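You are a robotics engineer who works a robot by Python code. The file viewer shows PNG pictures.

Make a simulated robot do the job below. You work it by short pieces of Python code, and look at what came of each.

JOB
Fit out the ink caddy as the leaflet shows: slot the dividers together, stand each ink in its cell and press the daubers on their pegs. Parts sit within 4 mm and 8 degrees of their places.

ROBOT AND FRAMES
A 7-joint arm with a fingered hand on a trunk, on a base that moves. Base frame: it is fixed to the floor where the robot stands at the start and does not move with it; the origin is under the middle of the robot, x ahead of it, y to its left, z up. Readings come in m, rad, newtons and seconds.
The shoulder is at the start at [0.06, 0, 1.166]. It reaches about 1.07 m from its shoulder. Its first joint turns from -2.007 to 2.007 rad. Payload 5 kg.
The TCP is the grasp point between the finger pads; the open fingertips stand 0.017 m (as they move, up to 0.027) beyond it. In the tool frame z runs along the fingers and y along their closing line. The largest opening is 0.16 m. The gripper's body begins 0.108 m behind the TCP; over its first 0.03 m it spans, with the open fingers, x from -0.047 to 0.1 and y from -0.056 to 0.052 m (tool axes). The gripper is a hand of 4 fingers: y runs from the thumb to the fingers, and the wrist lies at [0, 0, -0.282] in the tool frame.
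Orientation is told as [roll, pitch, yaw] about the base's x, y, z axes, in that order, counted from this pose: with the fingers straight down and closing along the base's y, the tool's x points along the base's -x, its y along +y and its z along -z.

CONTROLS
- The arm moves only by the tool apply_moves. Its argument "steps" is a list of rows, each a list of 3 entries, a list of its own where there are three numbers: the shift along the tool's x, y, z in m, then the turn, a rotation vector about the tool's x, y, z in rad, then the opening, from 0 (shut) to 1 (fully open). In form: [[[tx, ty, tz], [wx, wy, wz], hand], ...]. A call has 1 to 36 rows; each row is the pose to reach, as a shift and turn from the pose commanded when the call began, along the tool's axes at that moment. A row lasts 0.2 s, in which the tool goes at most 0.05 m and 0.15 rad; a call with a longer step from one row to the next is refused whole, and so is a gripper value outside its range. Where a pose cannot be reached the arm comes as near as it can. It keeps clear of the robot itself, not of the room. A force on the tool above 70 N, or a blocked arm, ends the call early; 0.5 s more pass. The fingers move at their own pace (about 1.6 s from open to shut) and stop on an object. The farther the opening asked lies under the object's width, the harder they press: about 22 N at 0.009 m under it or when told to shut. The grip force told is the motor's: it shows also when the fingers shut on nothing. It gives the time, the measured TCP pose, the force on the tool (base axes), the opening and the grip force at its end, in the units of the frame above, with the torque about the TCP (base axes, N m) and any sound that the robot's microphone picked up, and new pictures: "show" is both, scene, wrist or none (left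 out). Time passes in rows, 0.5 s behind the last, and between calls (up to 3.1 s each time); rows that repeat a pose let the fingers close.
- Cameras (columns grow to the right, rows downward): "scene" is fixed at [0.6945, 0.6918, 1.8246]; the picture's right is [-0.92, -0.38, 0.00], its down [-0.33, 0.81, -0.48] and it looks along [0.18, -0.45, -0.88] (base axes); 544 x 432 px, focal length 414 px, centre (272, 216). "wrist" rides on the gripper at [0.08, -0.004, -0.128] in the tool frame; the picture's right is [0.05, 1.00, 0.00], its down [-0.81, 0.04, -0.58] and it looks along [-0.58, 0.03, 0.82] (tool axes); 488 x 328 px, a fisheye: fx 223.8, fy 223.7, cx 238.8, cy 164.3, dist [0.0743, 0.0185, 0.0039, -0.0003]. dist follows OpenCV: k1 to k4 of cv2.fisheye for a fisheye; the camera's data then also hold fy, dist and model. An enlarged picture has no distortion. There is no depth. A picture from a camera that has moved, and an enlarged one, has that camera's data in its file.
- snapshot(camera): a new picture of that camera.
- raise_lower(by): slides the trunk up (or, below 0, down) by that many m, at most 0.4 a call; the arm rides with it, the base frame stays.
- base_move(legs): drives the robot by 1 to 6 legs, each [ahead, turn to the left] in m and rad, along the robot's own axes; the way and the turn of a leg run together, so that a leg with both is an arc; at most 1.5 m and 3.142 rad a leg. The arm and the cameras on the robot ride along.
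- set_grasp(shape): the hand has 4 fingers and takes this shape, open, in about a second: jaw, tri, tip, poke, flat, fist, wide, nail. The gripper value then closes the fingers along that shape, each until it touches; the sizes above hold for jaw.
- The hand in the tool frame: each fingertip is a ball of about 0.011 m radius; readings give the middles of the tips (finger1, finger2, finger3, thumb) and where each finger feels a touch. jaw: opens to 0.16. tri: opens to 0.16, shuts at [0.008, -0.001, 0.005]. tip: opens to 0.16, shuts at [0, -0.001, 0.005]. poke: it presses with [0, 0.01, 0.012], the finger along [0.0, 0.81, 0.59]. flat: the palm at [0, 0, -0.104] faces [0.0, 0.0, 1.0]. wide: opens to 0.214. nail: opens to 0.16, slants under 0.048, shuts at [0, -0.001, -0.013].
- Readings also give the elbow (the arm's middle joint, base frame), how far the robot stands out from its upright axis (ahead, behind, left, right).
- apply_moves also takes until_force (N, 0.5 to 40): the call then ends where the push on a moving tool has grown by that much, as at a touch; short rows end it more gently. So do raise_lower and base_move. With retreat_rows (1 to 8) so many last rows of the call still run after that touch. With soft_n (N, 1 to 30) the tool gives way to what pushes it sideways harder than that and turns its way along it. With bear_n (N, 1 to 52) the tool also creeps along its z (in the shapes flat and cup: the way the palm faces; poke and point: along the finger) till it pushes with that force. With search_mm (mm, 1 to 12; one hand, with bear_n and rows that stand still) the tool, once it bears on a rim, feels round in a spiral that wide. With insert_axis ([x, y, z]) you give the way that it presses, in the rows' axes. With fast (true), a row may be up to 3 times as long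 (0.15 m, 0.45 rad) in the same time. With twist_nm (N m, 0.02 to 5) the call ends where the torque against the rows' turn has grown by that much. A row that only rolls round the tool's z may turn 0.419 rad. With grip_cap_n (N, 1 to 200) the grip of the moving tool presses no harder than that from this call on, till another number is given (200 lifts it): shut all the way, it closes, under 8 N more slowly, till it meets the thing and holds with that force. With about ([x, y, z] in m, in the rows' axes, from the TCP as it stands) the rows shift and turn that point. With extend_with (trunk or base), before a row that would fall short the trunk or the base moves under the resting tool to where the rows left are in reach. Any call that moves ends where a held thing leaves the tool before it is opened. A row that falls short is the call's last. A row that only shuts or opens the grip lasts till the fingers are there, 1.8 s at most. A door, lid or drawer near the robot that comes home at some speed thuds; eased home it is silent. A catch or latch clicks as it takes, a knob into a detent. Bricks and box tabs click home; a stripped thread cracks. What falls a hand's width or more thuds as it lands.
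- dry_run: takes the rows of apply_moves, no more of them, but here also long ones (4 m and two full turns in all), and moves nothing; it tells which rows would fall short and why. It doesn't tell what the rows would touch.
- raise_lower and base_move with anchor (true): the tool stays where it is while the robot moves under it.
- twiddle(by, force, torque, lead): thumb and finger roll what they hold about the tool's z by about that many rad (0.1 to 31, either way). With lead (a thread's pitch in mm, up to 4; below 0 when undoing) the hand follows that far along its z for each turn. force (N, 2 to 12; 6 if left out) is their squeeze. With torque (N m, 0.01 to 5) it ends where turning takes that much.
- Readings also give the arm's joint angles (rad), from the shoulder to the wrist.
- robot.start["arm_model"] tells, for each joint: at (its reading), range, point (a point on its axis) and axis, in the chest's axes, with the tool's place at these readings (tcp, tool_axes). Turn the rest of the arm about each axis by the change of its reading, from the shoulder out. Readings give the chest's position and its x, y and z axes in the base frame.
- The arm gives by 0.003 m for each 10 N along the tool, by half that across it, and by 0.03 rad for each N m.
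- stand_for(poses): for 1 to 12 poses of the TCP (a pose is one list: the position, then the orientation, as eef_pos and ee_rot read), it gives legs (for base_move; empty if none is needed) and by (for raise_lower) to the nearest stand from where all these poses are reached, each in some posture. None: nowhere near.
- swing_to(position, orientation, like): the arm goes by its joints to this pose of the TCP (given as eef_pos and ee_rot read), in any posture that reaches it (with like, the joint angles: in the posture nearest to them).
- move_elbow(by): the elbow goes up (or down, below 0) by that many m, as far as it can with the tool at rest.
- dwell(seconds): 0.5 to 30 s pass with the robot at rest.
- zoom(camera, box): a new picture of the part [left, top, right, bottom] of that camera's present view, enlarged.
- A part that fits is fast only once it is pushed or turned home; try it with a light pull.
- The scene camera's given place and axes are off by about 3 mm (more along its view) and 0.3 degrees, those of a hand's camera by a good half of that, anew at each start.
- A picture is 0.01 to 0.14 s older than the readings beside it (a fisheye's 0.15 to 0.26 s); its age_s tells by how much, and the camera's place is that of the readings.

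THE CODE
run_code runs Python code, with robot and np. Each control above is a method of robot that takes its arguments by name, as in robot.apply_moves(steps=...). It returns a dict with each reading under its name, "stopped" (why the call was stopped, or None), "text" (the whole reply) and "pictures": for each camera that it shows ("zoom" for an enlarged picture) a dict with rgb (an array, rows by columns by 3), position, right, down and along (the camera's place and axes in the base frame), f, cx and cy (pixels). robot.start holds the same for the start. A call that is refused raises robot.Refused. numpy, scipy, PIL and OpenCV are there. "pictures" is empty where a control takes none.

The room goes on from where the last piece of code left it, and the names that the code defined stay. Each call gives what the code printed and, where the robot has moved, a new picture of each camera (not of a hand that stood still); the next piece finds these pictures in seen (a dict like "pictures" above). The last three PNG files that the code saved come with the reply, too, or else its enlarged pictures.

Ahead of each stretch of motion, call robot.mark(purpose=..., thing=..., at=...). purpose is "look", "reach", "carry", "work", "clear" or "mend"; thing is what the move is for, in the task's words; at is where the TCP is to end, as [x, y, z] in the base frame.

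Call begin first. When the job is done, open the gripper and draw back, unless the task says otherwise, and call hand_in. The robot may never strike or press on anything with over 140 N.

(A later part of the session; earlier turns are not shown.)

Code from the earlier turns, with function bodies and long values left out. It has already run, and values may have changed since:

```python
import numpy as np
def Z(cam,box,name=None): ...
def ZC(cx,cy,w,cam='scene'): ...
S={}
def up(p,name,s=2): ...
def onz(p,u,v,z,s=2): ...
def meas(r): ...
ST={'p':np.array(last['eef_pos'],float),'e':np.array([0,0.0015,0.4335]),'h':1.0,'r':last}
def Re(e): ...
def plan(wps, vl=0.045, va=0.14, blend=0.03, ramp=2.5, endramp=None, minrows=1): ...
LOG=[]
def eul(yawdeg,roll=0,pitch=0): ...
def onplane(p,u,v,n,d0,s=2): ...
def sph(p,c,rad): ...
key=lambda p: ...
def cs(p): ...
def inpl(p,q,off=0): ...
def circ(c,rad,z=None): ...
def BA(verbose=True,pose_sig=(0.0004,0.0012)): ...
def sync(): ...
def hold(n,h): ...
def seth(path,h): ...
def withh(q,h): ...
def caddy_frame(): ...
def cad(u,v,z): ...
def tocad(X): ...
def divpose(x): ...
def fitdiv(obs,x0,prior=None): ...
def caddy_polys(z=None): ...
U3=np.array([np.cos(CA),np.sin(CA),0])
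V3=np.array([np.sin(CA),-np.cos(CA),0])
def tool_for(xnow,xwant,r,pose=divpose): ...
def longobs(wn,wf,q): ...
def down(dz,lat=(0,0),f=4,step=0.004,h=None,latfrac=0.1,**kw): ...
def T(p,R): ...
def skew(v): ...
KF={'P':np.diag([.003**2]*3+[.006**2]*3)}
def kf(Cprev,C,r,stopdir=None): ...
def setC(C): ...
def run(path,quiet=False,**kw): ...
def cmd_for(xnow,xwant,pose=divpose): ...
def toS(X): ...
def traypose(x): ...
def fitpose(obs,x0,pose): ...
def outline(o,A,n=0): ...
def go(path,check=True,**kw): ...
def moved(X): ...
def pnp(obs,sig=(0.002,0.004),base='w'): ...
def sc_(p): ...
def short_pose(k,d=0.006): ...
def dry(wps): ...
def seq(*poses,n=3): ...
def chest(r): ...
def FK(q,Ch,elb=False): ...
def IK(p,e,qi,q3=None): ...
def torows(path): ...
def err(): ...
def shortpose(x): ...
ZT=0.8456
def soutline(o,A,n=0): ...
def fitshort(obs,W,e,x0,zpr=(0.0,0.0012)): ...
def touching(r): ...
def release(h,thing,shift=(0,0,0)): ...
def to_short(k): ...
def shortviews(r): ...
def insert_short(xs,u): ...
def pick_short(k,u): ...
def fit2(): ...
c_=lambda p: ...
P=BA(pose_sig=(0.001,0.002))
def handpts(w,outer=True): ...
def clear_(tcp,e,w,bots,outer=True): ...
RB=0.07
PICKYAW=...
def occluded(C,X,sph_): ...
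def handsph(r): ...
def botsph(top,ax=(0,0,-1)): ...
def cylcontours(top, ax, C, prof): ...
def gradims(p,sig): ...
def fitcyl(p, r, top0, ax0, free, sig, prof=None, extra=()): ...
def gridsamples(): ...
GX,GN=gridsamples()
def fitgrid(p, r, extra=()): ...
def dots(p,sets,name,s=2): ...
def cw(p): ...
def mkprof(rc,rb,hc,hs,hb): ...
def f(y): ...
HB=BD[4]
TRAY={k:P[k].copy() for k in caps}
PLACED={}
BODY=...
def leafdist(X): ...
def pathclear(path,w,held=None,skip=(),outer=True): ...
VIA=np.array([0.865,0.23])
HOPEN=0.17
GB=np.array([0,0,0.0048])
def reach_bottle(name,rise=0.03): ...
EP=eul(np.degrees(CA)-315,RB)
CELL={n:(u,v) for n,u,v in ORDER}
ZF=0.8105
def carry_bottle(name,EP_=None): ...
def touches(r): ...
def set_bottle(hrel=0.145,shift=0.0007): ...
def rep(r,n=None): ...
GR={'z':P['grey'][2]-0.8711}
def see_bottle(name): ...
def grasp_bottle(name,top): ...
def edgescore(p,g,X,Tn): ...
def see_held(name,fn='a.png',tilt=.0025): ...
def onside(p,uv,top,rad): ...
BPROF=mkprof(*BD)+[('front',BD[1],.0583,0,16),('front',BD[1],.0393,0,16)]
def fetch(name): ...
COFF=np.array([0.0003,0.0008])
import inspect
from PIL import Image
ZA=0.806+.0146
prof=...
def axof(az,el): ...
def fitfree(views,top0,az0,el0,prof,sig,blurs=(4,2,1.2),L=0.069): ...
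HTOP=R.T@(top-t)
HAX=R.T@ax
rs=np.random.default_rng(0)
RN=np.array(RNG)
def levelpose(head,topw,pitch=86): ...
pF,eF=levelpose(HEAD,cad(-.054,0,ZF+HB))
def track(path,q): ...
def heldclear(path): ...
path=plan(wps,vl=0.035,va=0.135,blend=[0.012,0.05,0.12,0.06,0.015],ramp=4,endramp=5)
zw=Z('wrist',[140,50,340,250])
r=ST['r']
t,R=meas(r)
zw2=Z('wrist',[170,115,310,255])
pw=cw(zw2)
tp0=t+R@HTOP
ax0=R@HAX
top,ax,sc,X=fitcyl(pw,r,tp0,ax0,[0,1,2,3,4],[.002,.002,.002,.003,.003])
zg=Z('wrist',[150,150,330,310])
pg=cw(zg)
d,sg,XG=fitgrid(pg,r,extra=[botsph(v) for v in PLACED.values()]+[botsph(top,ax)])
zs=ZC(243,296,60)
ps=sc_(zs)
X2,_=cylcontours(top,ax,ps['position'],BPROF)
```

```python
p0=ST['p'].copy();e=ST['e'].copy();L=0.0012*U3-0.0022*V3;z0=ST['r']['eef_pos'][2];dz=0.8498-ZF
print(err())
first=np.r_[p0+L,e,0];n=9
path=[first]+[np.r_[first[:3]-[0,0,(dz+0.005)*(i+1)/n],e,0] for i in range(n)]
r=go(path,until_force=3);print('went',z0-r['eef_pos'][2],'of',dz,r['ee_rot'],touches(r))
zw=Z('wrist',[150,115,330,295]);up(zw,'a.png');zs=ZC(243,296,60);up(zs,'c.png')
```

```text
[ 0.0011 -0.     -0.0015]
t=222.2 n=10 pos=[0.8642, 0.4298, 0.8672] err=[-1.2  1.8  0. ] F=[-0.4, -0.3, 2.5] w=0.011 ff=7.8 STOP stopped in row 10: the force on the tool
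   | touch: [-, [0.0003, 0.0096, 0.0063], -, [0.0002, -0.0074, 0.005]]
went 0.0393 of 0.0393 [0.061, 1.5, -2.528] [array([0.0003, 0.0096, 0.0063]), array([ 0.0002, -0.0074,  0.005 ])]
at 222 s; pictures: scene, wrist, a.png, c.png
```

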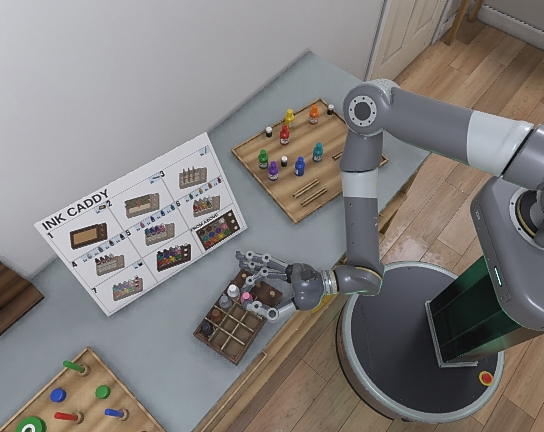

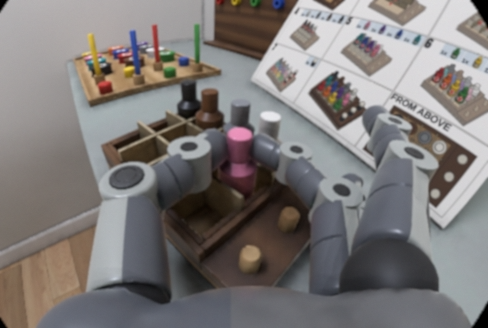

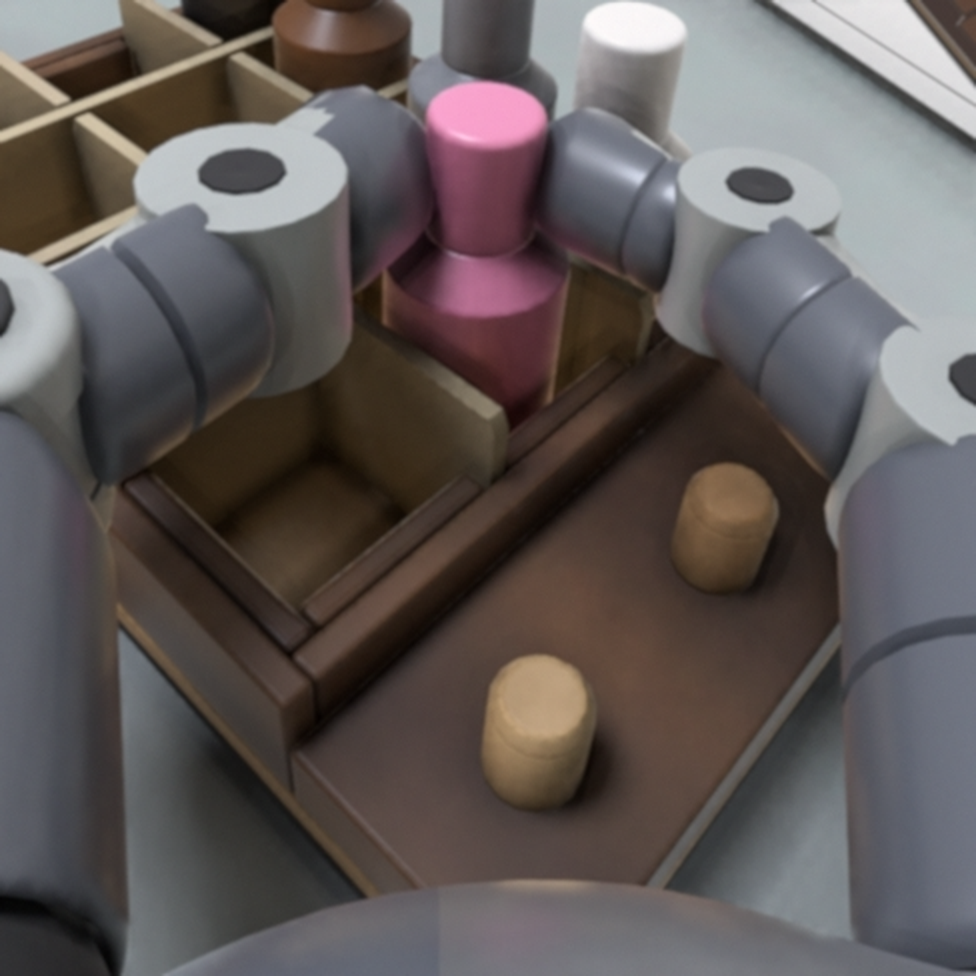

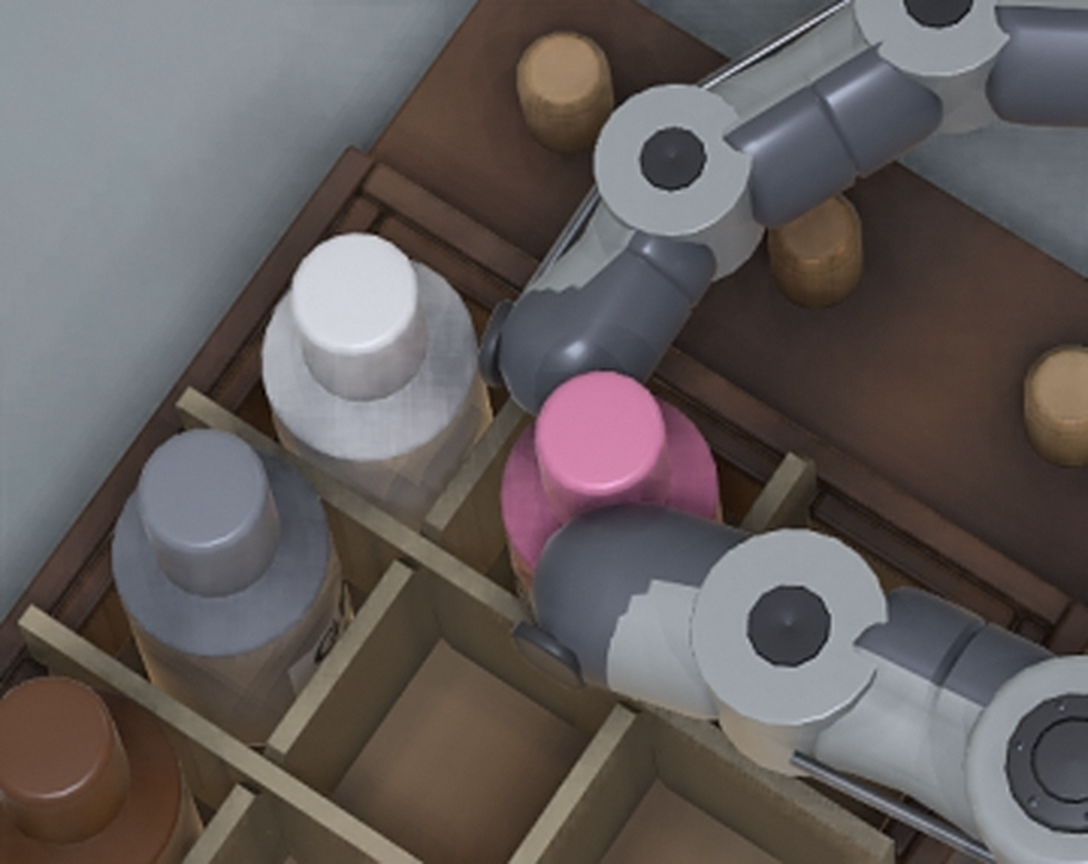

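```python
robot.mark(purpose='clear',thing='pink ink',at=(ST['p']+[0,0,0.05]).tolist())
q=np.r_[ST['p'],ST['e'],0.17];r=run([q,q,q]);print(r['fingertips'],touches(r),r['joint angles'])
PLACED['pink']=cad(-.054,0,ZF+HB)
Ch=T(np.array(r['chest position']),np.array(r['chest axes']).T);qn=np.array(r['joint angles'])
P['d1']=np.array([0.8792,-0.2535,0.837])
# clearance for deeper pinches
pl={k:cad(*CELL[k],ZF+HB) for k in CELL};order=list(CELL);print(order,np.degrees(EP),COFF)
for dg in (.006,.007,.008,.009):
    row=[]
    for i,k in enumerate(order[5:],5):
        tcp=pl[k]-[0,0,dg]-Re(EP)@GB
        row.append([round(clear_(tcp,EP,w,[pl[j] for j in order[:i]])*1e3,1) for w in(.0055,.0115)])
    print(dg,row)
zs=ZC(243,296,60);up(zs,'c.png')
```

```text
t=224.1 n=3 pos=[0.8639, 0.428, 0.8685] err=[-1.1 -0.3  1.3] F=[0.2, -0.5, 0.3] w=0.0278 ff=0.0 
[[0.0298, 0.1244, -0.015], [-0.0005, 0.0242, 0.0059], [-0.0306, 0.1206, -0.011], [0.0013, -0.0269, 0.0042]] [] [0.757, 1.662, 0.483, 2.032, -0.154, -1.848, 1.428]
['white', 'grey', 'brown', 'black', 'pink', 'purple', 'blue', 'teal', 'green', 'yellow', 'orange', 'red'] [   4.0107    0.     -235.4358] [0.0003 0.0008]
0.006 [[np.float64(3.2), np.float64(-2.2)], [np.float64(3.2), np.float64(-2.2)], [np.float64(3.6), np.float64(3.7)], [np.float64(3.2), np.float64(-2.2)], [np.float64(3.2), np.float64(-2.2)], [np.float64(3.2), np.float64(-2.2)], [np.float64(3.6), np.float64(3.7)]]
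0.007 [[np.float64(2.6), np.float64(-2.8)], [np.float64(2.6), np.float64(-2.8)], [np.float64(3.5), np.float64(3.7)], [np.float64(2.6), np.float64(-2.8)], [np.float64(2.6), np.float64(-2.8)], [np.float64(2.6), np.float64(-2.8)], [np.float64(3.5), np.float64(3.7)]]
0.008 [[np.float64(2.0), np.float64(-3.3)], [np.float64(2.0), np.float64(-3.3)], [np.float64(3.3), np.float64(3.7)], [np.float64(2.0), np.float64(-3.3)], [np.float64(2.0), np.float64(-3.3)], [np.float64(2.0), np.float64(-3.3)], [np.float64(3.3), np.float64(3.7)]]
0.009 [[np.float64(1.5), np.float64(-3.7)], [np.float64(1.5), np.float64(-3.7)], [np.float64(3.2), np.float64(3.7)], [np.float64(1.5), np.float64(-3.7)], [np.float64(1.5), np.float64(-3.7)], [np.float64(1.5), np.float64(-3.7)], [np.float64(3.2), np.float64(3.7)]]
at 224 s; pictures: scene, wrist, c.png
```

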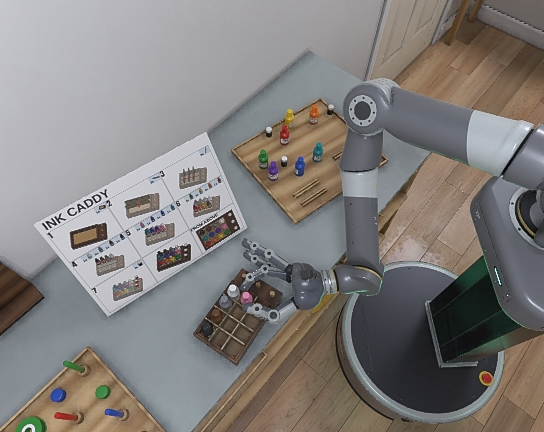

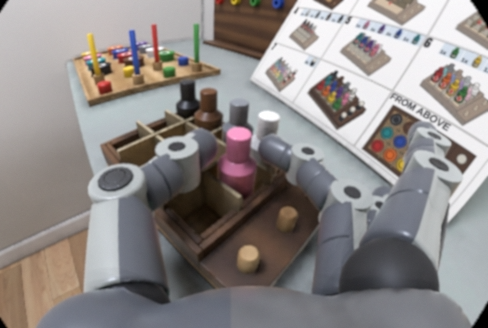

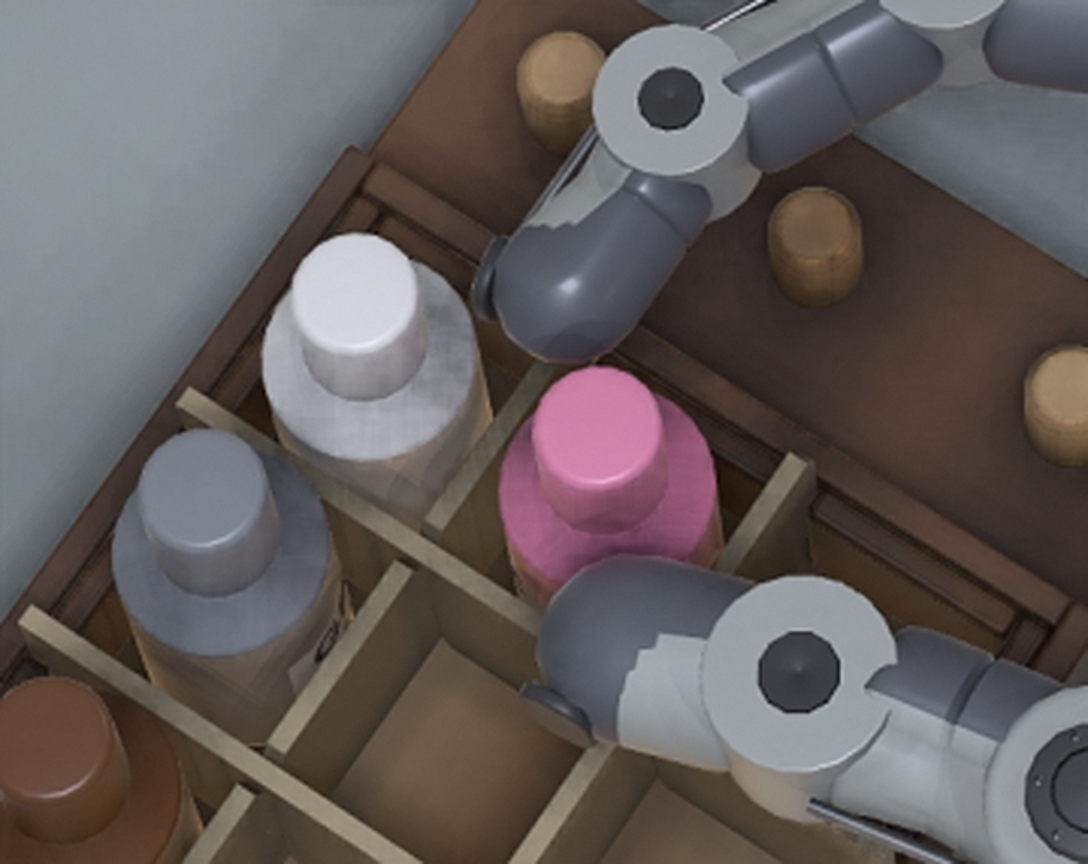

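```python
for dg in (.007,.008):
  for dy in (0,-4,-7,-10,-13,-16):
    e=EP+[0,0,np.radians(dy)];k='purple';i=5
    tcp=pl[k]-[0,0,dg]-Re(e)@GB;y=Re(e)[:,1]*[1,1,0]
    print(dg,dy,[float(round(clear_(tcp+y*s_,e,w,[pl[j] for j in order[:i]])*1e3,1)) for w,s_ in((.0055,0),(.0105,0),(.0105,.0007),(.0105,.0015))])
name='purple'
e=eul(PICKYAW[name],RB);DG=0.0075;tgt=TRAY[name]-[0,0,DG]-Re(e)@GB;hov=tgt+[0,0,DG+0.021]
p0,e0=ST['p'].copy(),ST['e'].copy();print(np.degrees(e0))
for mid in ([.5,.55,.5],[.5,.6,.9],[.5,.6,1.4]):
    wps=[(np.r_[p0[:2],0.94],e0,.17),(np.r_[0.885,0.25,0.965],e0+(e-e0)*mid,.17),(np.r_[tgt[:2],0.945],e,.17),(hov,e,.17)]
    path=plan(wps,vl=0.04,va=0.12,blend=[0.03,0.15,0.03],ramp=3,endramp=4)
    Q=track(path,qn);print(len(path),pathclear(path[2:],.013,skip=('purple','pink')),np.round(np.abs(np.diff(Q,axis=0)).max(0),2),Q[:,3].max(),np.round(Q[-1],2))
    print(robot.dry_run(steps=torows(path))['text'][:200])
```

```text
0.007 0 [2.6, -1.9, -1.3, -0.6]
0.007 -4 [1.8, -1.7, -1.1, -0.4]
0.007 -7 [0.5, -1.3, -0.8, -0.1]
0.007 -10 [-0.8, -1.3, -1.3, -1.3]
0.007 -13 [-2.0, -2.8, -2.8, -2.7]
0.007 -16 [-3.2, -4.4, -4.3, -4.2]
0.008 0 [2.0, -2.4, -1.7, -1.0]
0.008 -4 [1.6, -2.2, -1.5, -0.9]
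0.008 -7 [0.3, -1.8, -1.2, -0.5]
0.008 -10 [-1.0, -1.5, -1.5, -1.5]
0.008 -13 [-2.2, -3.0, -3.0, -2.9]
0.008 -16 [-3.5, -4.6, -4.5, -4.4]
[   3.287    85.8672 -144.9141]
20 [74.  10.1] [0.1  0.1  0.08 0.15 0.38 0.18 0.35] 2.439085957204005 [ 1.1   1.11  0.74  1.54  2.45 -1.07 -0.47]
every row is in reach
fingertips at the last pose, as now bent (base frame): [[0.942, -0.076, 0.925], [0.948, 0.027, 0.897], [0.887, -0.053, 0.921], [0.965, 0.075, 0.895]]
21 [72.9  9.6] [0.06 0.08 0.07 0.16 0.16 0.09 0.21] 2.405258289717763 [ 1.32  1.41  1.19  1.54  2.14 -1.49 -0.18]
every row is in reach
fingertips at the last pose, as now bent (base frame): [[0.942, -0.076, 0.925], [0.948, 0.027, 0.897], [0.887, -0.053, 0.921], [0.965, 0.075, 0.895]]
23 [68.3  9.5] [0.08 0.06 0.09 0.14 0.17 0.09 0.22] 2.344558890653844 [ 1.37  1.97  1.77  1.54  1.93 -2.26  0.11]
every row is in reach
fingertips at the last pose, as now bent (base frame): [[0.942, -0.076, 0.925], [0.948, 0.027, 0.897], [0.887, -0.053, 0.921], [0.965, 0.075, 0.895]]
at 224 s; pictures: scene, wrist
```

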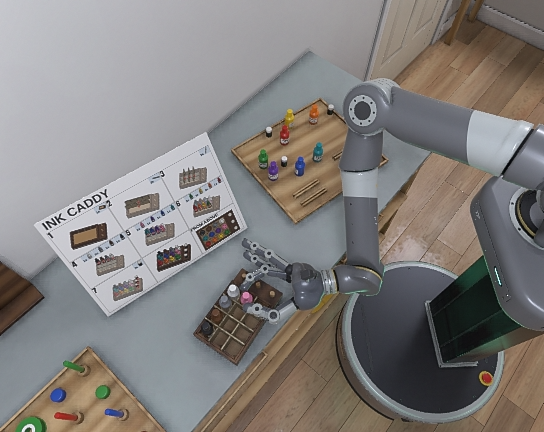

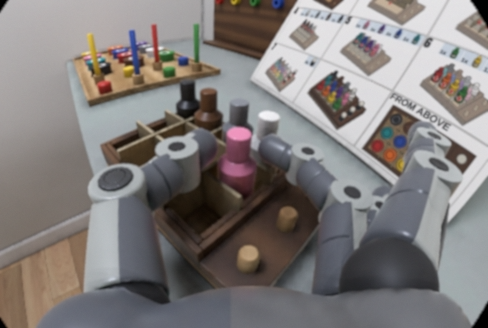

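```python
DG=0.007;tgt=TRAY[name]-[0,0,DG]-Re(e)@GB;hov=tgt+[0,0,DG+0.024]
wps=[(np.r_[p0[:2],0.945],e0,.17),(np.r_[0.885,0.25,0.965],e0+(e-e0)*[.5,.6,.8],.17),(np.r_[tgt[:2],0.95],e,.17),(hov,e,.17)]
path=plan(wps,vl=0.04,va=0.12,blend=[0.03,0.15,0.03],ramp=3,endramp=5)
print(len(path),pathclear(path[2:],.013,skip=('purple','pink')))
robot.mark(purpose='reach',thing='purple ink',at=tgt.tolist())
r=go(path);print(r['joint angles'],r['chest position'],touches(r))
top,sc,i1=see_bottle(name);Image.fromarray(i1).save('a.png')
S['last']=ZC(238,314,110);up(S['last'],'b.png')
```

```text
21 [74.9  9.8]
t=228.8 n=21 pos=[0.9557, 0.0503, 0.906] err=[0.4 0.6 2.2] F=[0.7, 0.3, -0.1] w=0.0278 ff=0.1 
[1.244, 1.262, 1.012, 1.548, 2.257, -1.302, -0.286] [0.3078, 0.142, 1.2711] []
purple seen - map [-1.3  0.   0. ] score 2.2
at 229 s; pictures: scene, wrist, a.png, b.png
```

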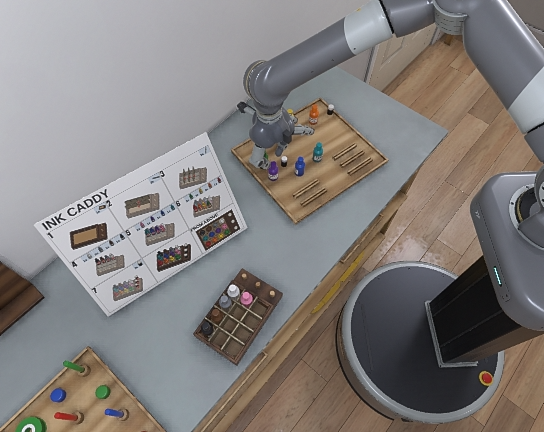

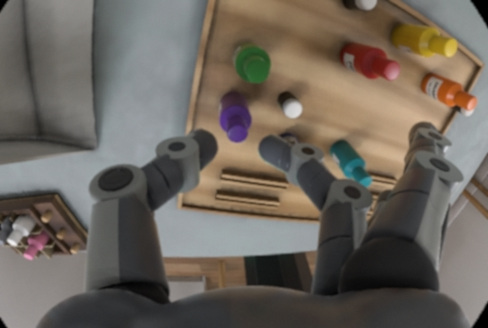

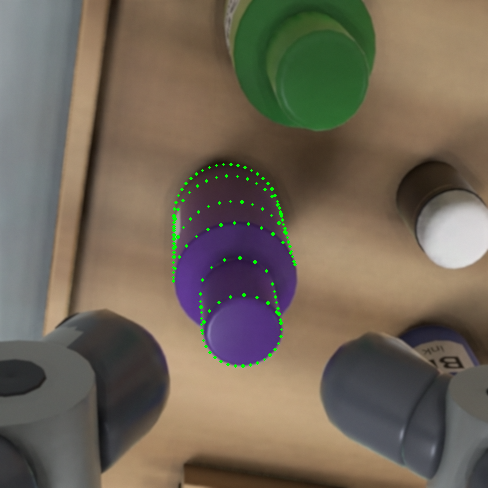

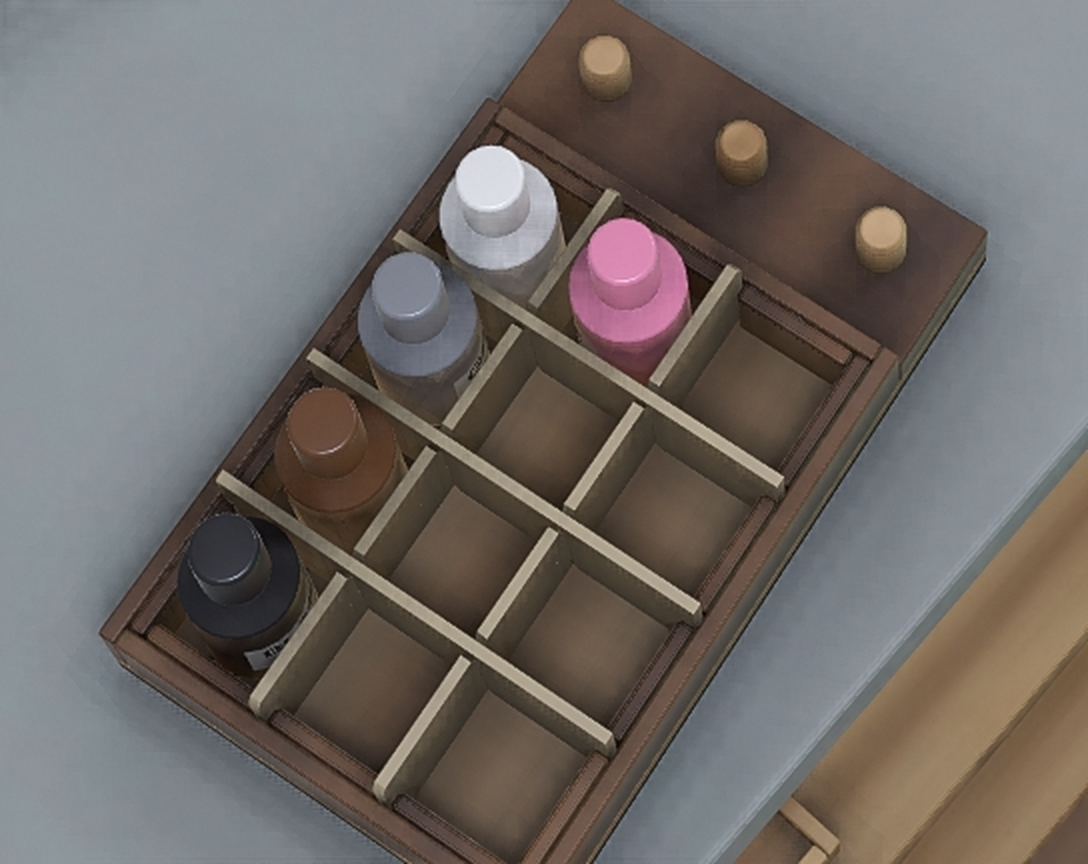

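```python
def grasp_bottle(name,top):
    e=ST['e'].copy();e[:2]=[RB,0];top=np.r_[top[:2],TRAY[name][2]];tgt=top-[0,0,DG]-Re(e)@GB-err()*0.7
    path=seth(plan([(tgt,e,HOPEN)],vl=0.008,ramp=1),HOPEN)
    r=go(path,until_force=4)
    if r['stopped'] or touching(r): raise RuntimeError('stopped on the way down')
    r=run(hold(2,0),grip_cap_n=8);GR['z']=top[2]-r['eef_pos'][2]
    if not(0.009<r['width']<0.02 and r['finger_force']>5): raise RuntimeError('no grip')
    return r
def carry_bottle(name,EP_=None):
    e=EP if EP_ is None else EP_
    u,v=CELL[name];hov=cad(u+COFF[0],v+COFF[1],ZT+0.007+HB-DG)-Re(e)@GB;p0,e0=ST['p'].copy(),ST['e'].copy()
    TRAY.pop(name,None);zc=0.975
    wps=[(np.r_[p0[:2],zc],e0,0),(np.r_[VIA,zc],(e0+e)/2,0),(np.r_[(hov-0.012*V3+0.004*U3)[:2],zc],e,0),(hov+[0,0,0.022],e,0),(hov,e,0)]
    path=plan(wps,vl=0.036,va=0.11,blend=[0.035,0.15,0.025,0.01],ramp=5,endramp=5)
    cl=pathclear(path,.006,held=(HB-DG-.012,.0145));print('rows',len(path),'clear leaflet/bottles',cl)
    if cl[0]<15 or cl[1]<2: raise RuntimeError('path too tight')
    robot.mark(purpose='carry',thing=name+' ink',at=(hov-[0,0,0.042]).tolist())
    r=go(path);print(r['fingertips'],r['joint angles'])
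    if not(0.009<r['width']<0.02): raise RuntimeError('lost')
    return r
grasp_bottle(name,top);carry_bottle(name);see_held(name)
```

```text
t=230.5 n=5 pos=[0.956, 0.0495, 0.871] err=[ 2.3  0.1 -0.9] F=[0.1, -0.5, 0.2] w=0.0278 ff=0.1 
t=232.2 n=2 pos=[0.956, 0.0495, 0.8713] err=[ 2.   0.1 -0.4] F=[0.0, 0.9, -0.8] w=0.0141 ff=8.2 
   | touch: [-, [-0.0001, 0.0086, 0.0046], -, [-0.0014, -0.0082, 0.005]]
rows 21 clear leaflet/bottles [80.8  7.9]
t=234.3 n=21 pos=[0.9292, 0.1066, 0.9766] err=[2.6 1.3 1.6] F=[-0.4, 0.3, -0.2] w=0.0 ff=3.1 STOP stopped in row 8: the held thing left th
[[0.0296, 0.1235, -0.0136], [0.0003, 0.0113, 0.0076], [-0.0301, 0.1246, -0.014], [0.0005, -0.0119, 0.004]] [1.23, 1.096, 1.065, 1.695, 2.381, -1.328, -0.091]
Traceback (most recent call last):
  File "code114", line 21, in <module>
    grasp_bottle(name,top);carry_bottle(name);see_held(name)
                           ~~~~~~~~~~~~^^^^^^
  File "code114", line 19, in carry_bottle
    if not(0.009<r['width']<0.02): raise RuntimeError('lost')
                                   ^^^^^^^^^^^^^^^^^^^^^^^^^^
RuntimeError: lost
at 234 s; pictures: scene, wrist
```

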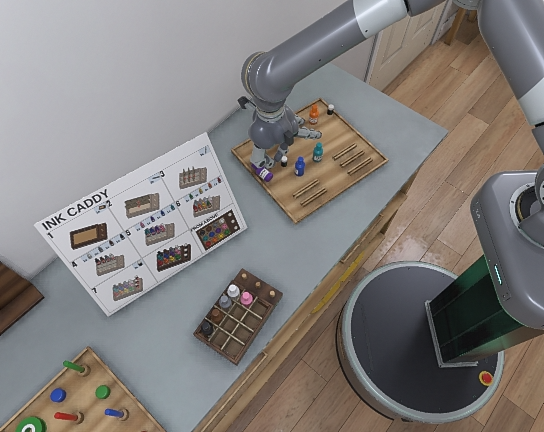

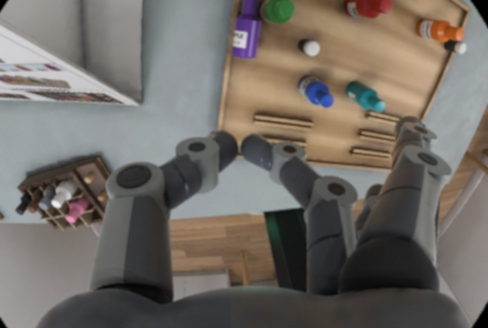

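```python
sync();KF['P']=np.diag([.001**2]*3+[.005**2]*3)
print(ST['r']['text'])
for p_,e_,r in LOG:
    if r['time']>130 and r['finger_force']>2: print(r['time'],r['width'],r['finger_force'],r['fingertips'],r['chest position'][2],np.round(r['joint angles'],2))
zs=ZC(268,166,64);up(zs,'z.png')
zw=Z('wrist',[205,0,325,90]);up(zw,'a.png')
```

```text
time: 234.3
eef_pos: [0.9292, 0.1066, 0.9766]
ee_rot: [0.069, 0.001, 2.702]
force: [-0.4, 0.3, -0.2]
ft_torque: [-0.02, 0.01, 0.0]
width: 0.0
finger_force: 3.1
shape: tip
fingertips: [[0.0296, 0.1235, -0.0136], [0.0003, 0.0113, 0.0076], [-0.0301, 0.1246, -0.014], [0.0005, -0.0119, 0.004]]
joint angles: [1.23, 1.096, 1.065, 1.695, 2.381, -1.328, -0.091]
elbow: [0.6356, -0.0605, 1.428]
joints allow a turn about the tool's z of: [3.491, -3.491]
trunk travel left (down, up): [-0.88, 0.11]
robot x, y, heading: [0.3081, 0.1423, 0.435]
stands out: [0.636, 0.302, 0.345, 0.413]
chest position: [0.3083, 0.1421, 1.273]
chest axes: [[0.9074, 0.4203, -0.0001], [-0.4203, 0.9074, 0.0005], [0.0003, -0.0004, 1.0]]
stopped in row 8: the held thing left the tool; the commanded pose is now the measured one
133.7 0.0144 11.7 [[0.0302, 0.1083, -0.0016], [0.0001, 0.0151, 0.0048], [-0.0301, 0.1089, -0.0012], [0.0001, -0.0198, 0.0035]] 1.2829 [ 1.39  1.28  0.89  1.5   2.28 -1.18 -0.14]
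138.4 0.0143 11.8 [[0.0299, 0.0951, 0.0041], [0.0001, 0.0151, 0.0048], [-0.0296, 0.0942, 0.0045], [0.0001, -0.0198, 0.0035]] 1.2824 [ 0.54  1.18  0.86  1.5   2.49 -1.2   0.78]
141.2 0.014 12.1 [[0.0299, 0.0951, 0.0041], [-0.0005, 0.0165, 0.0055], [-0.0296, 0.0942, 0.0045], [0.0001, -0.0198, 0.0035]] 1.2824 [ 0.51  1.24  0.82  1.47  2.43 -1.14  0.77]
150.4 0.013 11.9 [[0.03, 0.1057, -0.0006], [-0.0002, 0.0158, 0.0063], [-0.0308, 0.1035, 0.0023], [-0.0006, -0.0186, 0.0034]] 1.2824 [ 1.37  1.23  0.72  1.39  2.53 -1.12  0.56]
155.4 0.0129 12.4 [[0.0295, 0.095, 0.0043], [-0.0002, 0.0158, 0.0063], [-0.0305, 0.1024, 0.0022], [0.0005, -0.0167, 0.004]] 1.2808 [ 0.47  1.22  0.89  1.41  2.48 -1.26  0.82]
158.4 0.0129 12.0 [[0.0295, 0.095, 0.0043], [-0.0002, 0.0158, 0.0063], [-0.0305, 0.1024, 0.0022], [0.0005, -0.0167, 0.004]] 1.2807 [ 0.45  1.29  0.85  1.38  2.43 -1.2   0.8 ]
167.3 0.0126 11.8 [[0.0298, 0.1056, -0.0015], [-0.0004, 0.0142, 0.0061], [-0.0297, 0.1052, -0.0001], [0.0002, -0.0194, 0.0041]] 1.2841 [ 1.15  1.35  0.84  1.19  2.47 -1.28  0.2 ]
172.2 0.0126 12.3 [[0.0296, 0.0932, 0.0049], [-0.0004, 0.0142, 0.0061], [-0.0292, 0.0937, 0.0041], [0.0002, -0.0194, 0.0041]] 1.2813 [ 0.39  1.25  0.86  1.3   2.54 -1.29  0.81]
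175.1 0.0126 11.9 [[0.0296, 0.0932, 0.0049], [-0.0004, 0.0142, 0.0061], [-0.0292, 0.0937, 0.0041], [0.0002, -0.0194, 0.0041]] 1.2813 [ 0.37  1.31  0.83  1.28  2.49 -1.23  0.8 ]
184.2 0.0142 12.1 [[0.0294, 0.1083, -0.0043], [0.0, 0.0154, 0.0058], [-0.0302, 0.1083, -0.0032], [-0.0005, -0.019, 0.0033]] 1.2773 [ 1.04  1.5   1.01  0.89  2.35 -1.44 -0.78]
189.2 0.0141 11.6 [[0.0299, 0.0953, 0.0056], [0.0, 0.0154, 0.0058], [-0.03, 0.0944, 0.0053], [-0.0002, -0.0177, 0.0025]] 1.2798 [ 0.31  1.3   0.89  1.18  2.57 -1.37  0.83]
192.2 0.0141 11.9 [[0.0299, 0.0953, 0.0056], [0.0, 0.0154, 0.0058], [-0.03, 0.0944, 0.0053], [-0.0002, -0.0177, 0.0025]] 1.2797 [ 0.3   1.36  0.86  1.14  2.52 -1.31  0.81]
201.8 0.0133 11.8 [[0.03, 0.1049, 0.0014], [-0.0005, 0.0151, 0.006], [-0.0305, 0.1063, -0.0014], [0.0004, -0.0187, 0.004]] 1.2796 [ 1.54  1.14  0.7   1.59  2.46 -1.    0.45]
203.7 0.0 2.5 [[0.0302, 0.1223, -0.0131], [-0.0002, 0.0088, 0.0064], [-0.0301, 0.1243, -0.0141], [-0.0003, -0.013, 0.0036]] 1.2779 [ 1.55  0.91  0.82  1.76  2.6  -1.1   0.51]
210.1 0.0105 5.1 [[0.03, 0.126, -0.0147], [0.0002, 0.0184, 0.0074], [-0.0299, 0.1251, -0.0153], [0.0005, -0.0197, 0.0052]] 1.2803 [ 1.56  1.3   0.66  1.29  2.58 -1.04  1.13]
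212.3 0.0106 4.9 [[0.0306, 0.1012, 0.0023], [-0.0001, 0.0167, 0.0075], [-0.0304, 0.1001, 0.0019], [-0.0002, -0.0188, 0.0038]] 1.2804 [ 1.55  1.21  0.68  1.42  2.58 -1.03  1.2 ]
219.5 0.0109 7.8 [[0.03, 0.0951, 0.0044], [-0.0002, 0.0152, 0.0077], [-0.0304, 0.095, 0.0054], [-0.0004, -0.0177, 0.0044]] 1.2714 [ 0.77  1.57  0.51  2.13 -0.11 -1.85  1.42]
222.2 0.011 7.8 [[0.03, 0.0951, 0.0044], [0.0001, 0.0161, 0.0061], [-0.0304, 0.095, 0.0054], [-0.0004, -0.0177, 0.0044]] 1.2714 [ 0.76  1.66  0.48  2.03 -0.15 -1.85  1.43]
232.2 0.0141 8.2 [[0.0296, 0.1083, -0.0024], [0.0006, 0.0167, 0.0054], [-0.0303, 0.1079, -0.0025], [-0.0002, -0.0182, 0.003]] 1.2711 [ 1.23  1.31  0.98  1.53  2.21 -1.26 -0.29]
234.3 0.0 3.1 [[0.0296, 0.1235, -0.0136], [0.0003, 0.0113, 0.0076], [-0.0301, 0.1246, -0.014], [0.0005, -0.0119, 0.004]] 1.273 [ 1.23  1.1   1.06  1.7   2.38 -1.33 -0.09]
at 235 s; pictures: z.png, a.png
```

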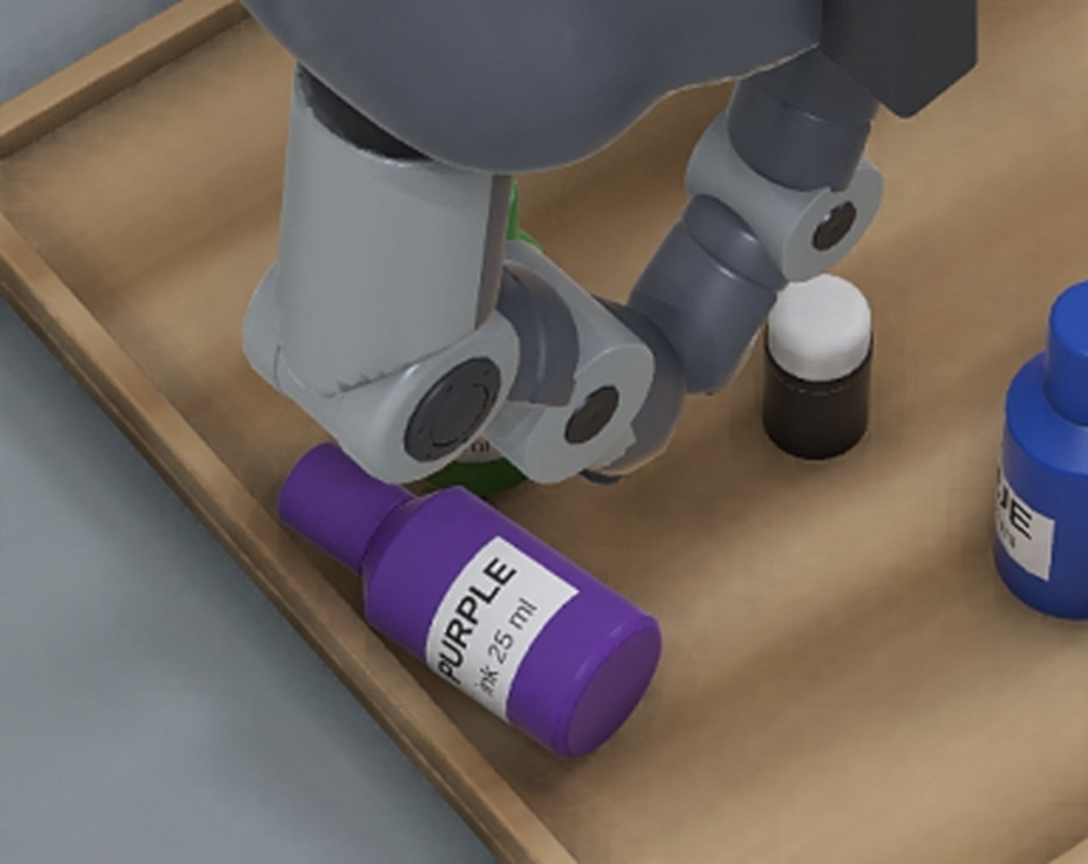

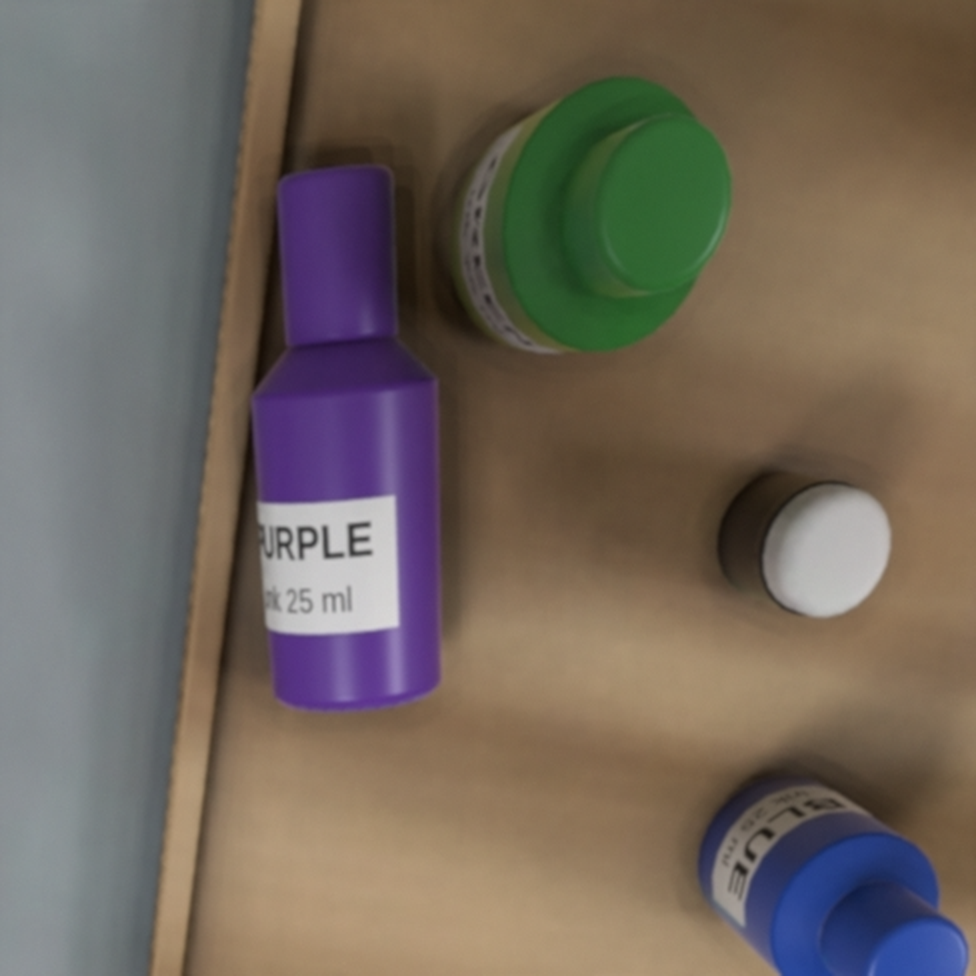

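```python
r=ST['r'];pw=cw(zw);ps=cs(zs);sp=handsph(r)
t0=onz(pw,335,175,ZA);b0=onz(pw,357,690,ZA);print(t0,b0,np.linalg.norm(t0-b0))
top,ax,sc,ims=fitfree([(pw,sp),(ps,sp)],t0,np.arctan2(*(b0-t0)[[1,0]]),0,prof,[3,3,1,3,.7])
print(top,ax,sc,top+ax*HB,np.degrees(np.arctan2(ax[1],ax[0])))
dots(pw,[(ims[0],(0,255,0))]+[(circ(P[k],.0084),(255,0,0)) for k in('green','d3','blue')],'a.png');dots(ps,[(ims[1],(0,255,0))],'b.png')
rimi=[onz(pw,u,v,0.8125) for u,v in [(298,10),(185,970)]];rimo=[onz(pw,u,v,0.8125) for u,v in [(256,5),(152,970)]]
n_=np.array([-ax[1],ax[0],0])
print('rim (s,lat)',[(round((x-top)@ax,4),round((x-top)@n_,4)) for x in rimi+rimo])
print({k:(round((P[k]-top)@(ax*[1,1,0]),4),round((P[k]-top)@n_,4)) for k in('green','d3','blue','red','teal','d2')})
print(onz(pw,650,205,.875),onz(pw,826,548,.837))
```

```text
[1.0165 0.0504 0.8206] [0.9508 0.071  0.8206] 0.0688295826682068
[1.0158 0.0509 0.8202] [-0.9569  0.2903  0.001 ] 2.3051197761869715 [0.9499 0.0709 0.8203] 163.12203778808004
rim (s,lat) [(np.float64(-0.0199), np.float64(-0.0029)), (np.float64(0.1159), np.float64(-0.0357)), (np.float64(-0.0209), np.float64(-0.0088)), (np.float64(0.1152), np.float64(-0.0421))]
{'green': (np.float64(0.0086), np.float64(0.0331)), 'd3': (np.float64(0.0544), np.float64(0.076)), 'blue': (np.float64(0.1078), np.float64(0.0809)), 'red': (np.float64(0.0012), np.float64(0.1438)), 'teal': (np.float64(0.1187), np.float64(0.156)), 'd2': (np.float64(-0.052), np.float64(0.1343))}
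[0.9984 0.0226 0.875 ] [ 0.9447 -0.0037  0.837 ]
at 235 s; pictures: a.png, b.png
```

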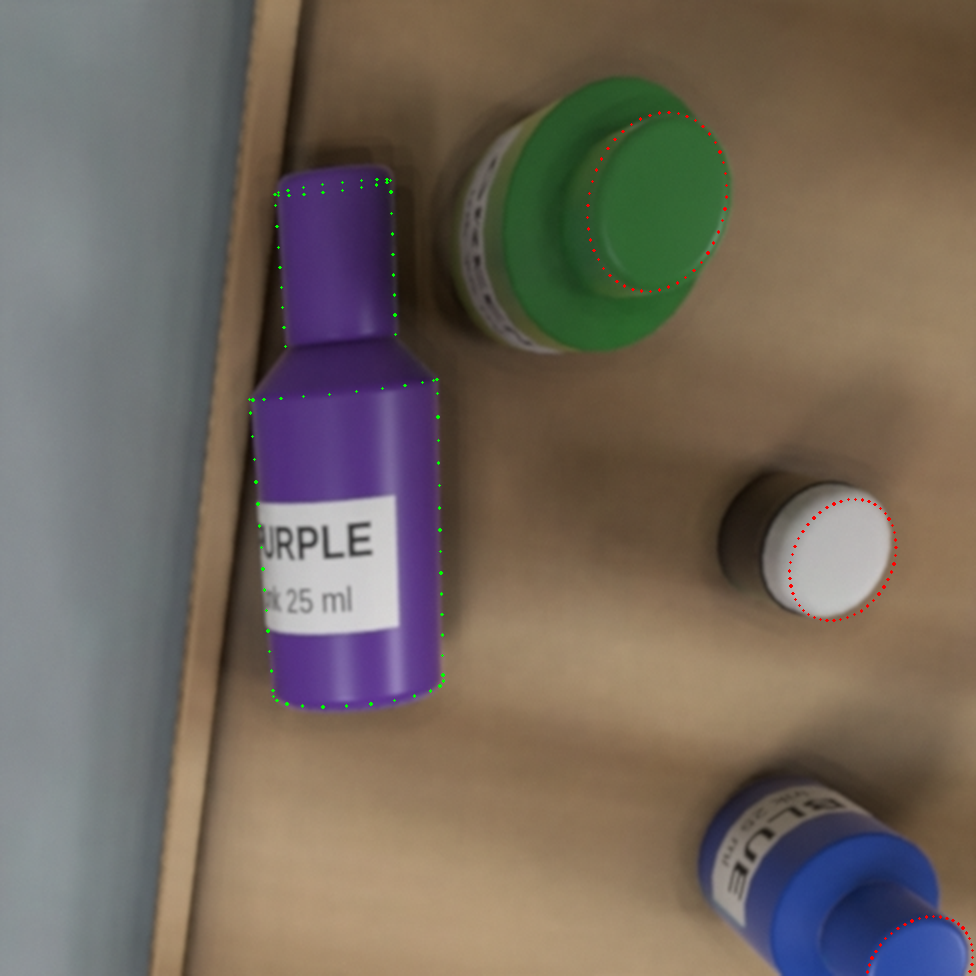

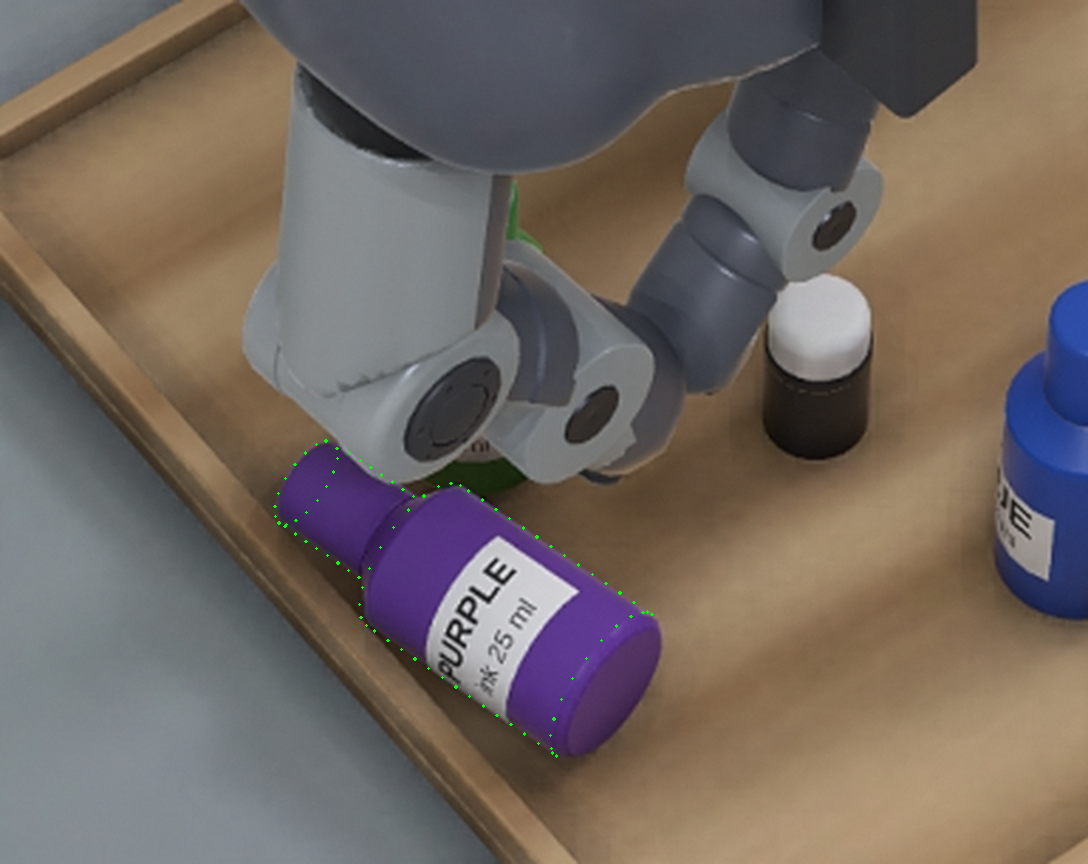

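```python
LY=dict(top=top.copy(),ax=ax.copy())
Ch=T(np.array(r['chest position']),np.array(r['chest axes']).T);qn=np.array(r['joint angles'])
def fullhand(w,grip=True):
    out=[handpts(w,False)]
    def cap_(a,b,ra,rb): out.append(np.array([np.r_[np.array(a)*(1-s)+np.array(b)*s,ra*(1-s)+rb*s] for s in np.linspace(0,1,7)]))
    for x in(.03,-.03):
        cap_((x,.095,.005),(x,.125,-.015),.0115,.0115);cap_((x,.095,.005),(x,.088,-.025),.0115,.013);cap_((x,.088,-.025),(x,.068,-.06),.013,.015);cap_((x,.068,-.06),(x,.04,-.11),.015,.017)
    cap_((0,w+.039,-.052),(0,.04,-.11),.015,.017);cap_((0,-w-.044,-.052),(0,-.035,-.11),.018,.021)
    return np.vstack(out+[BODY[:6]])
def caddist(X,rad,bots):
    c=np.array([tocad(x) for x in X]);u,v,z=c.T;D={}
    def box(u0,u1,v0,v1,z1): return (np.sqrt(np.maximum(np.maximum(u0-u,u-u1),0)**2+np.maximum(np.maximum(v0-v,v-v1),0)**2+np.maximum(z-z1,0)**2)-rad).min()
    D['rim']=box(-.081,.081,-.062,.062,.8336);D['deck']=box(-.123,-.08,-.062,.062,.8237)
    D['div']=min([box(-.075,.075,a-.0015,a+.0015,ZT) for a in(-.018,.018)]+[box(a-.0015,a+.0015,-.057,.057,ZT) for a in(-.036,0,.036)])
    D['peg']=min((np.hypot(np.maximum(np.hypot(u+.1043,v-a)-.006,0),np.maximum(z-.839,0))-rad).min() for a in(-.042,0,.042))
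    m=9
    for b in bots:
        rho=np.hypot(*(X[:,:2]-b[:2]).T)
        for rr,tp in((.0084,b[2]),(.0146,b[2]-.024)): m=min(m,(np.hypot(np.maximum(rho-rr,0),np.maximum(X[:,2]-tp,0))-rad).min())
    D['bot']=m;D['leaf']=(leafdist(X)-rad).min()
    return {k:float(round(x*1e3,1)) for k,x in D.items()}
for pit in (60,68,76):
  for head in (-45,-55,-62,-70):
    e=np.array([0,np.radians(pit),np.radians(head-180)]);p_=cad(-.018,0,ZF+HB-0.009)-Re(e)@GB
    hp=fullhand(.0105);D_=caddist(p_+hp[:,:3]@Re(e).T,hp[:,3],PLACED.values())
    out=[]
    for i in range(10):
        qi=qn+rs.normal(0,.5,7);q=IK(p_,e,qi);M,el=FK(q,Ch,True)
        if np.linalg.norm(M[:3,3]-p_)<1e-3 and (q>RN[:,0]).all() and (q<RN[:,1]).all() and q[5]<0: out.append((np.linalg.norm(q-qn),q,el))
    out.sort(key=lambda s:s[0])
    print(pit,head,D_,len(out),*((np.round(out[0][1],2),np.round(out[0][2],2)) if out else ()))
```

```text
60 -45 {'rim': 1.9, 'deck': 9.5, 'div': 11.7, 'peg': 12.3, 'bot': 0.9, 'leaf': 186.7} 5 [-0.3   1.29  0.3   1.45  2.19 -1.64  1.65] [0.64 0.43 1.34]
60 -55 {'rim': 7.1, 'deck': 14.6, 'div': 11.7, 'peg': 28.5, 'bot': 1.3, 'leaf': 183.0} 7 [-0.09  1.47  0.67  1.27  2.22 -2.1   1.85] [0.69 0.38 1.28]
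60 -62 {'rim': 12.6, 'deck': 21.8, 'div': 11.7, 'peg': 39.7, 'bot': -2.2, 'leaf': 180.6} 6 [-0.28  1.42  0.36  1.13  2.48 -1.9   1.69] [0.65 0.43 1.3 ]
60 -70 {'rim': 17.9, 'deck': 32.0, 'div': 11.7, 'peg': 52.3, 'bot': -6.5, 'leaf': 178.1} 4 [-0.23  1.51  0.48  0.95  2.57 -2.11  1.79] [0.66 0.42 1.26]
68 -45 {'rim': 1.0, 'deck': 7.4, 'div': 11.6, 'peg': 8.2, 'bot': 0.9, 'leaf': 186.7} 4 [-0.17  1.46  0.55  1.36  2.12 -2.08  1.88] [0.67 0.4  1.28]
68 -55 {'rim': 3.9, 'deck': 11.2, 'div': 11.6, 'peg': 24.6, 'bot': 1.7, 'leaf': 183.0} 4 [-0.33  1.46  0.32  1.16  2.4  -1.96  1.75] [0.63 0.45 1.28]
68 -62 {'rim': 9.7, 'deck': 17.8, 'div': 11.6, 'peg': 35.9, 'bot': -1.6, 'leaf': 180.6} 3 [-0.37  1.51  0.26  1.    2.57 -2.01  1.72] [0.62 0.45 1.26]
68 -70 {'rim': 15.5, 'deck': 27.9, 'div': 11.6, 'peg': 48.5, 'bot': -6.3, 'leaf': 178.1} 3 [-0.4   1.59  0.2   0.77  2.78 -2.14  1.71] [0.62 0.46 1.23]
76 -45 {'rim': -0.4, 'deck': 6.1, 'div': 11.5, 'peg': 4.1, 'bot': 0.8, 'leaf': 186.6} 1 [-0.02  1.71  0.87  1.27  2.17 -2.75  2.26] [0.69 0.36 1.19]
76 -55 {'rim': 0.9, 'deck': 8.6, 'div': 11.5, 'peg': 20.5, 'bot': 2.0, 'leaf': 183.0} 0
76 -62 {'rim': 7.0, 'deck': 14.2, 'div': 11.5, 'peg': 31.8, 'bot': -1.2, 'leaf': 180.6} 3 [-0.32  1.66  0.47  0.84  2.51 -2.38  1.92] [0.63 0.44 1.2 ]
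76 -70 {'rim': 11.2, 'deck': 24.0, 'div': 11.5, 'peg': 44.6, 'bot': -8.0, 'leaf': 178.1} 2 [-0.38  1.78  0.42  0.52  2.71 -2.51  1.89] [0.61 0.45 1.16]
at 235 s; pictures: none, as the robot has not moved
```

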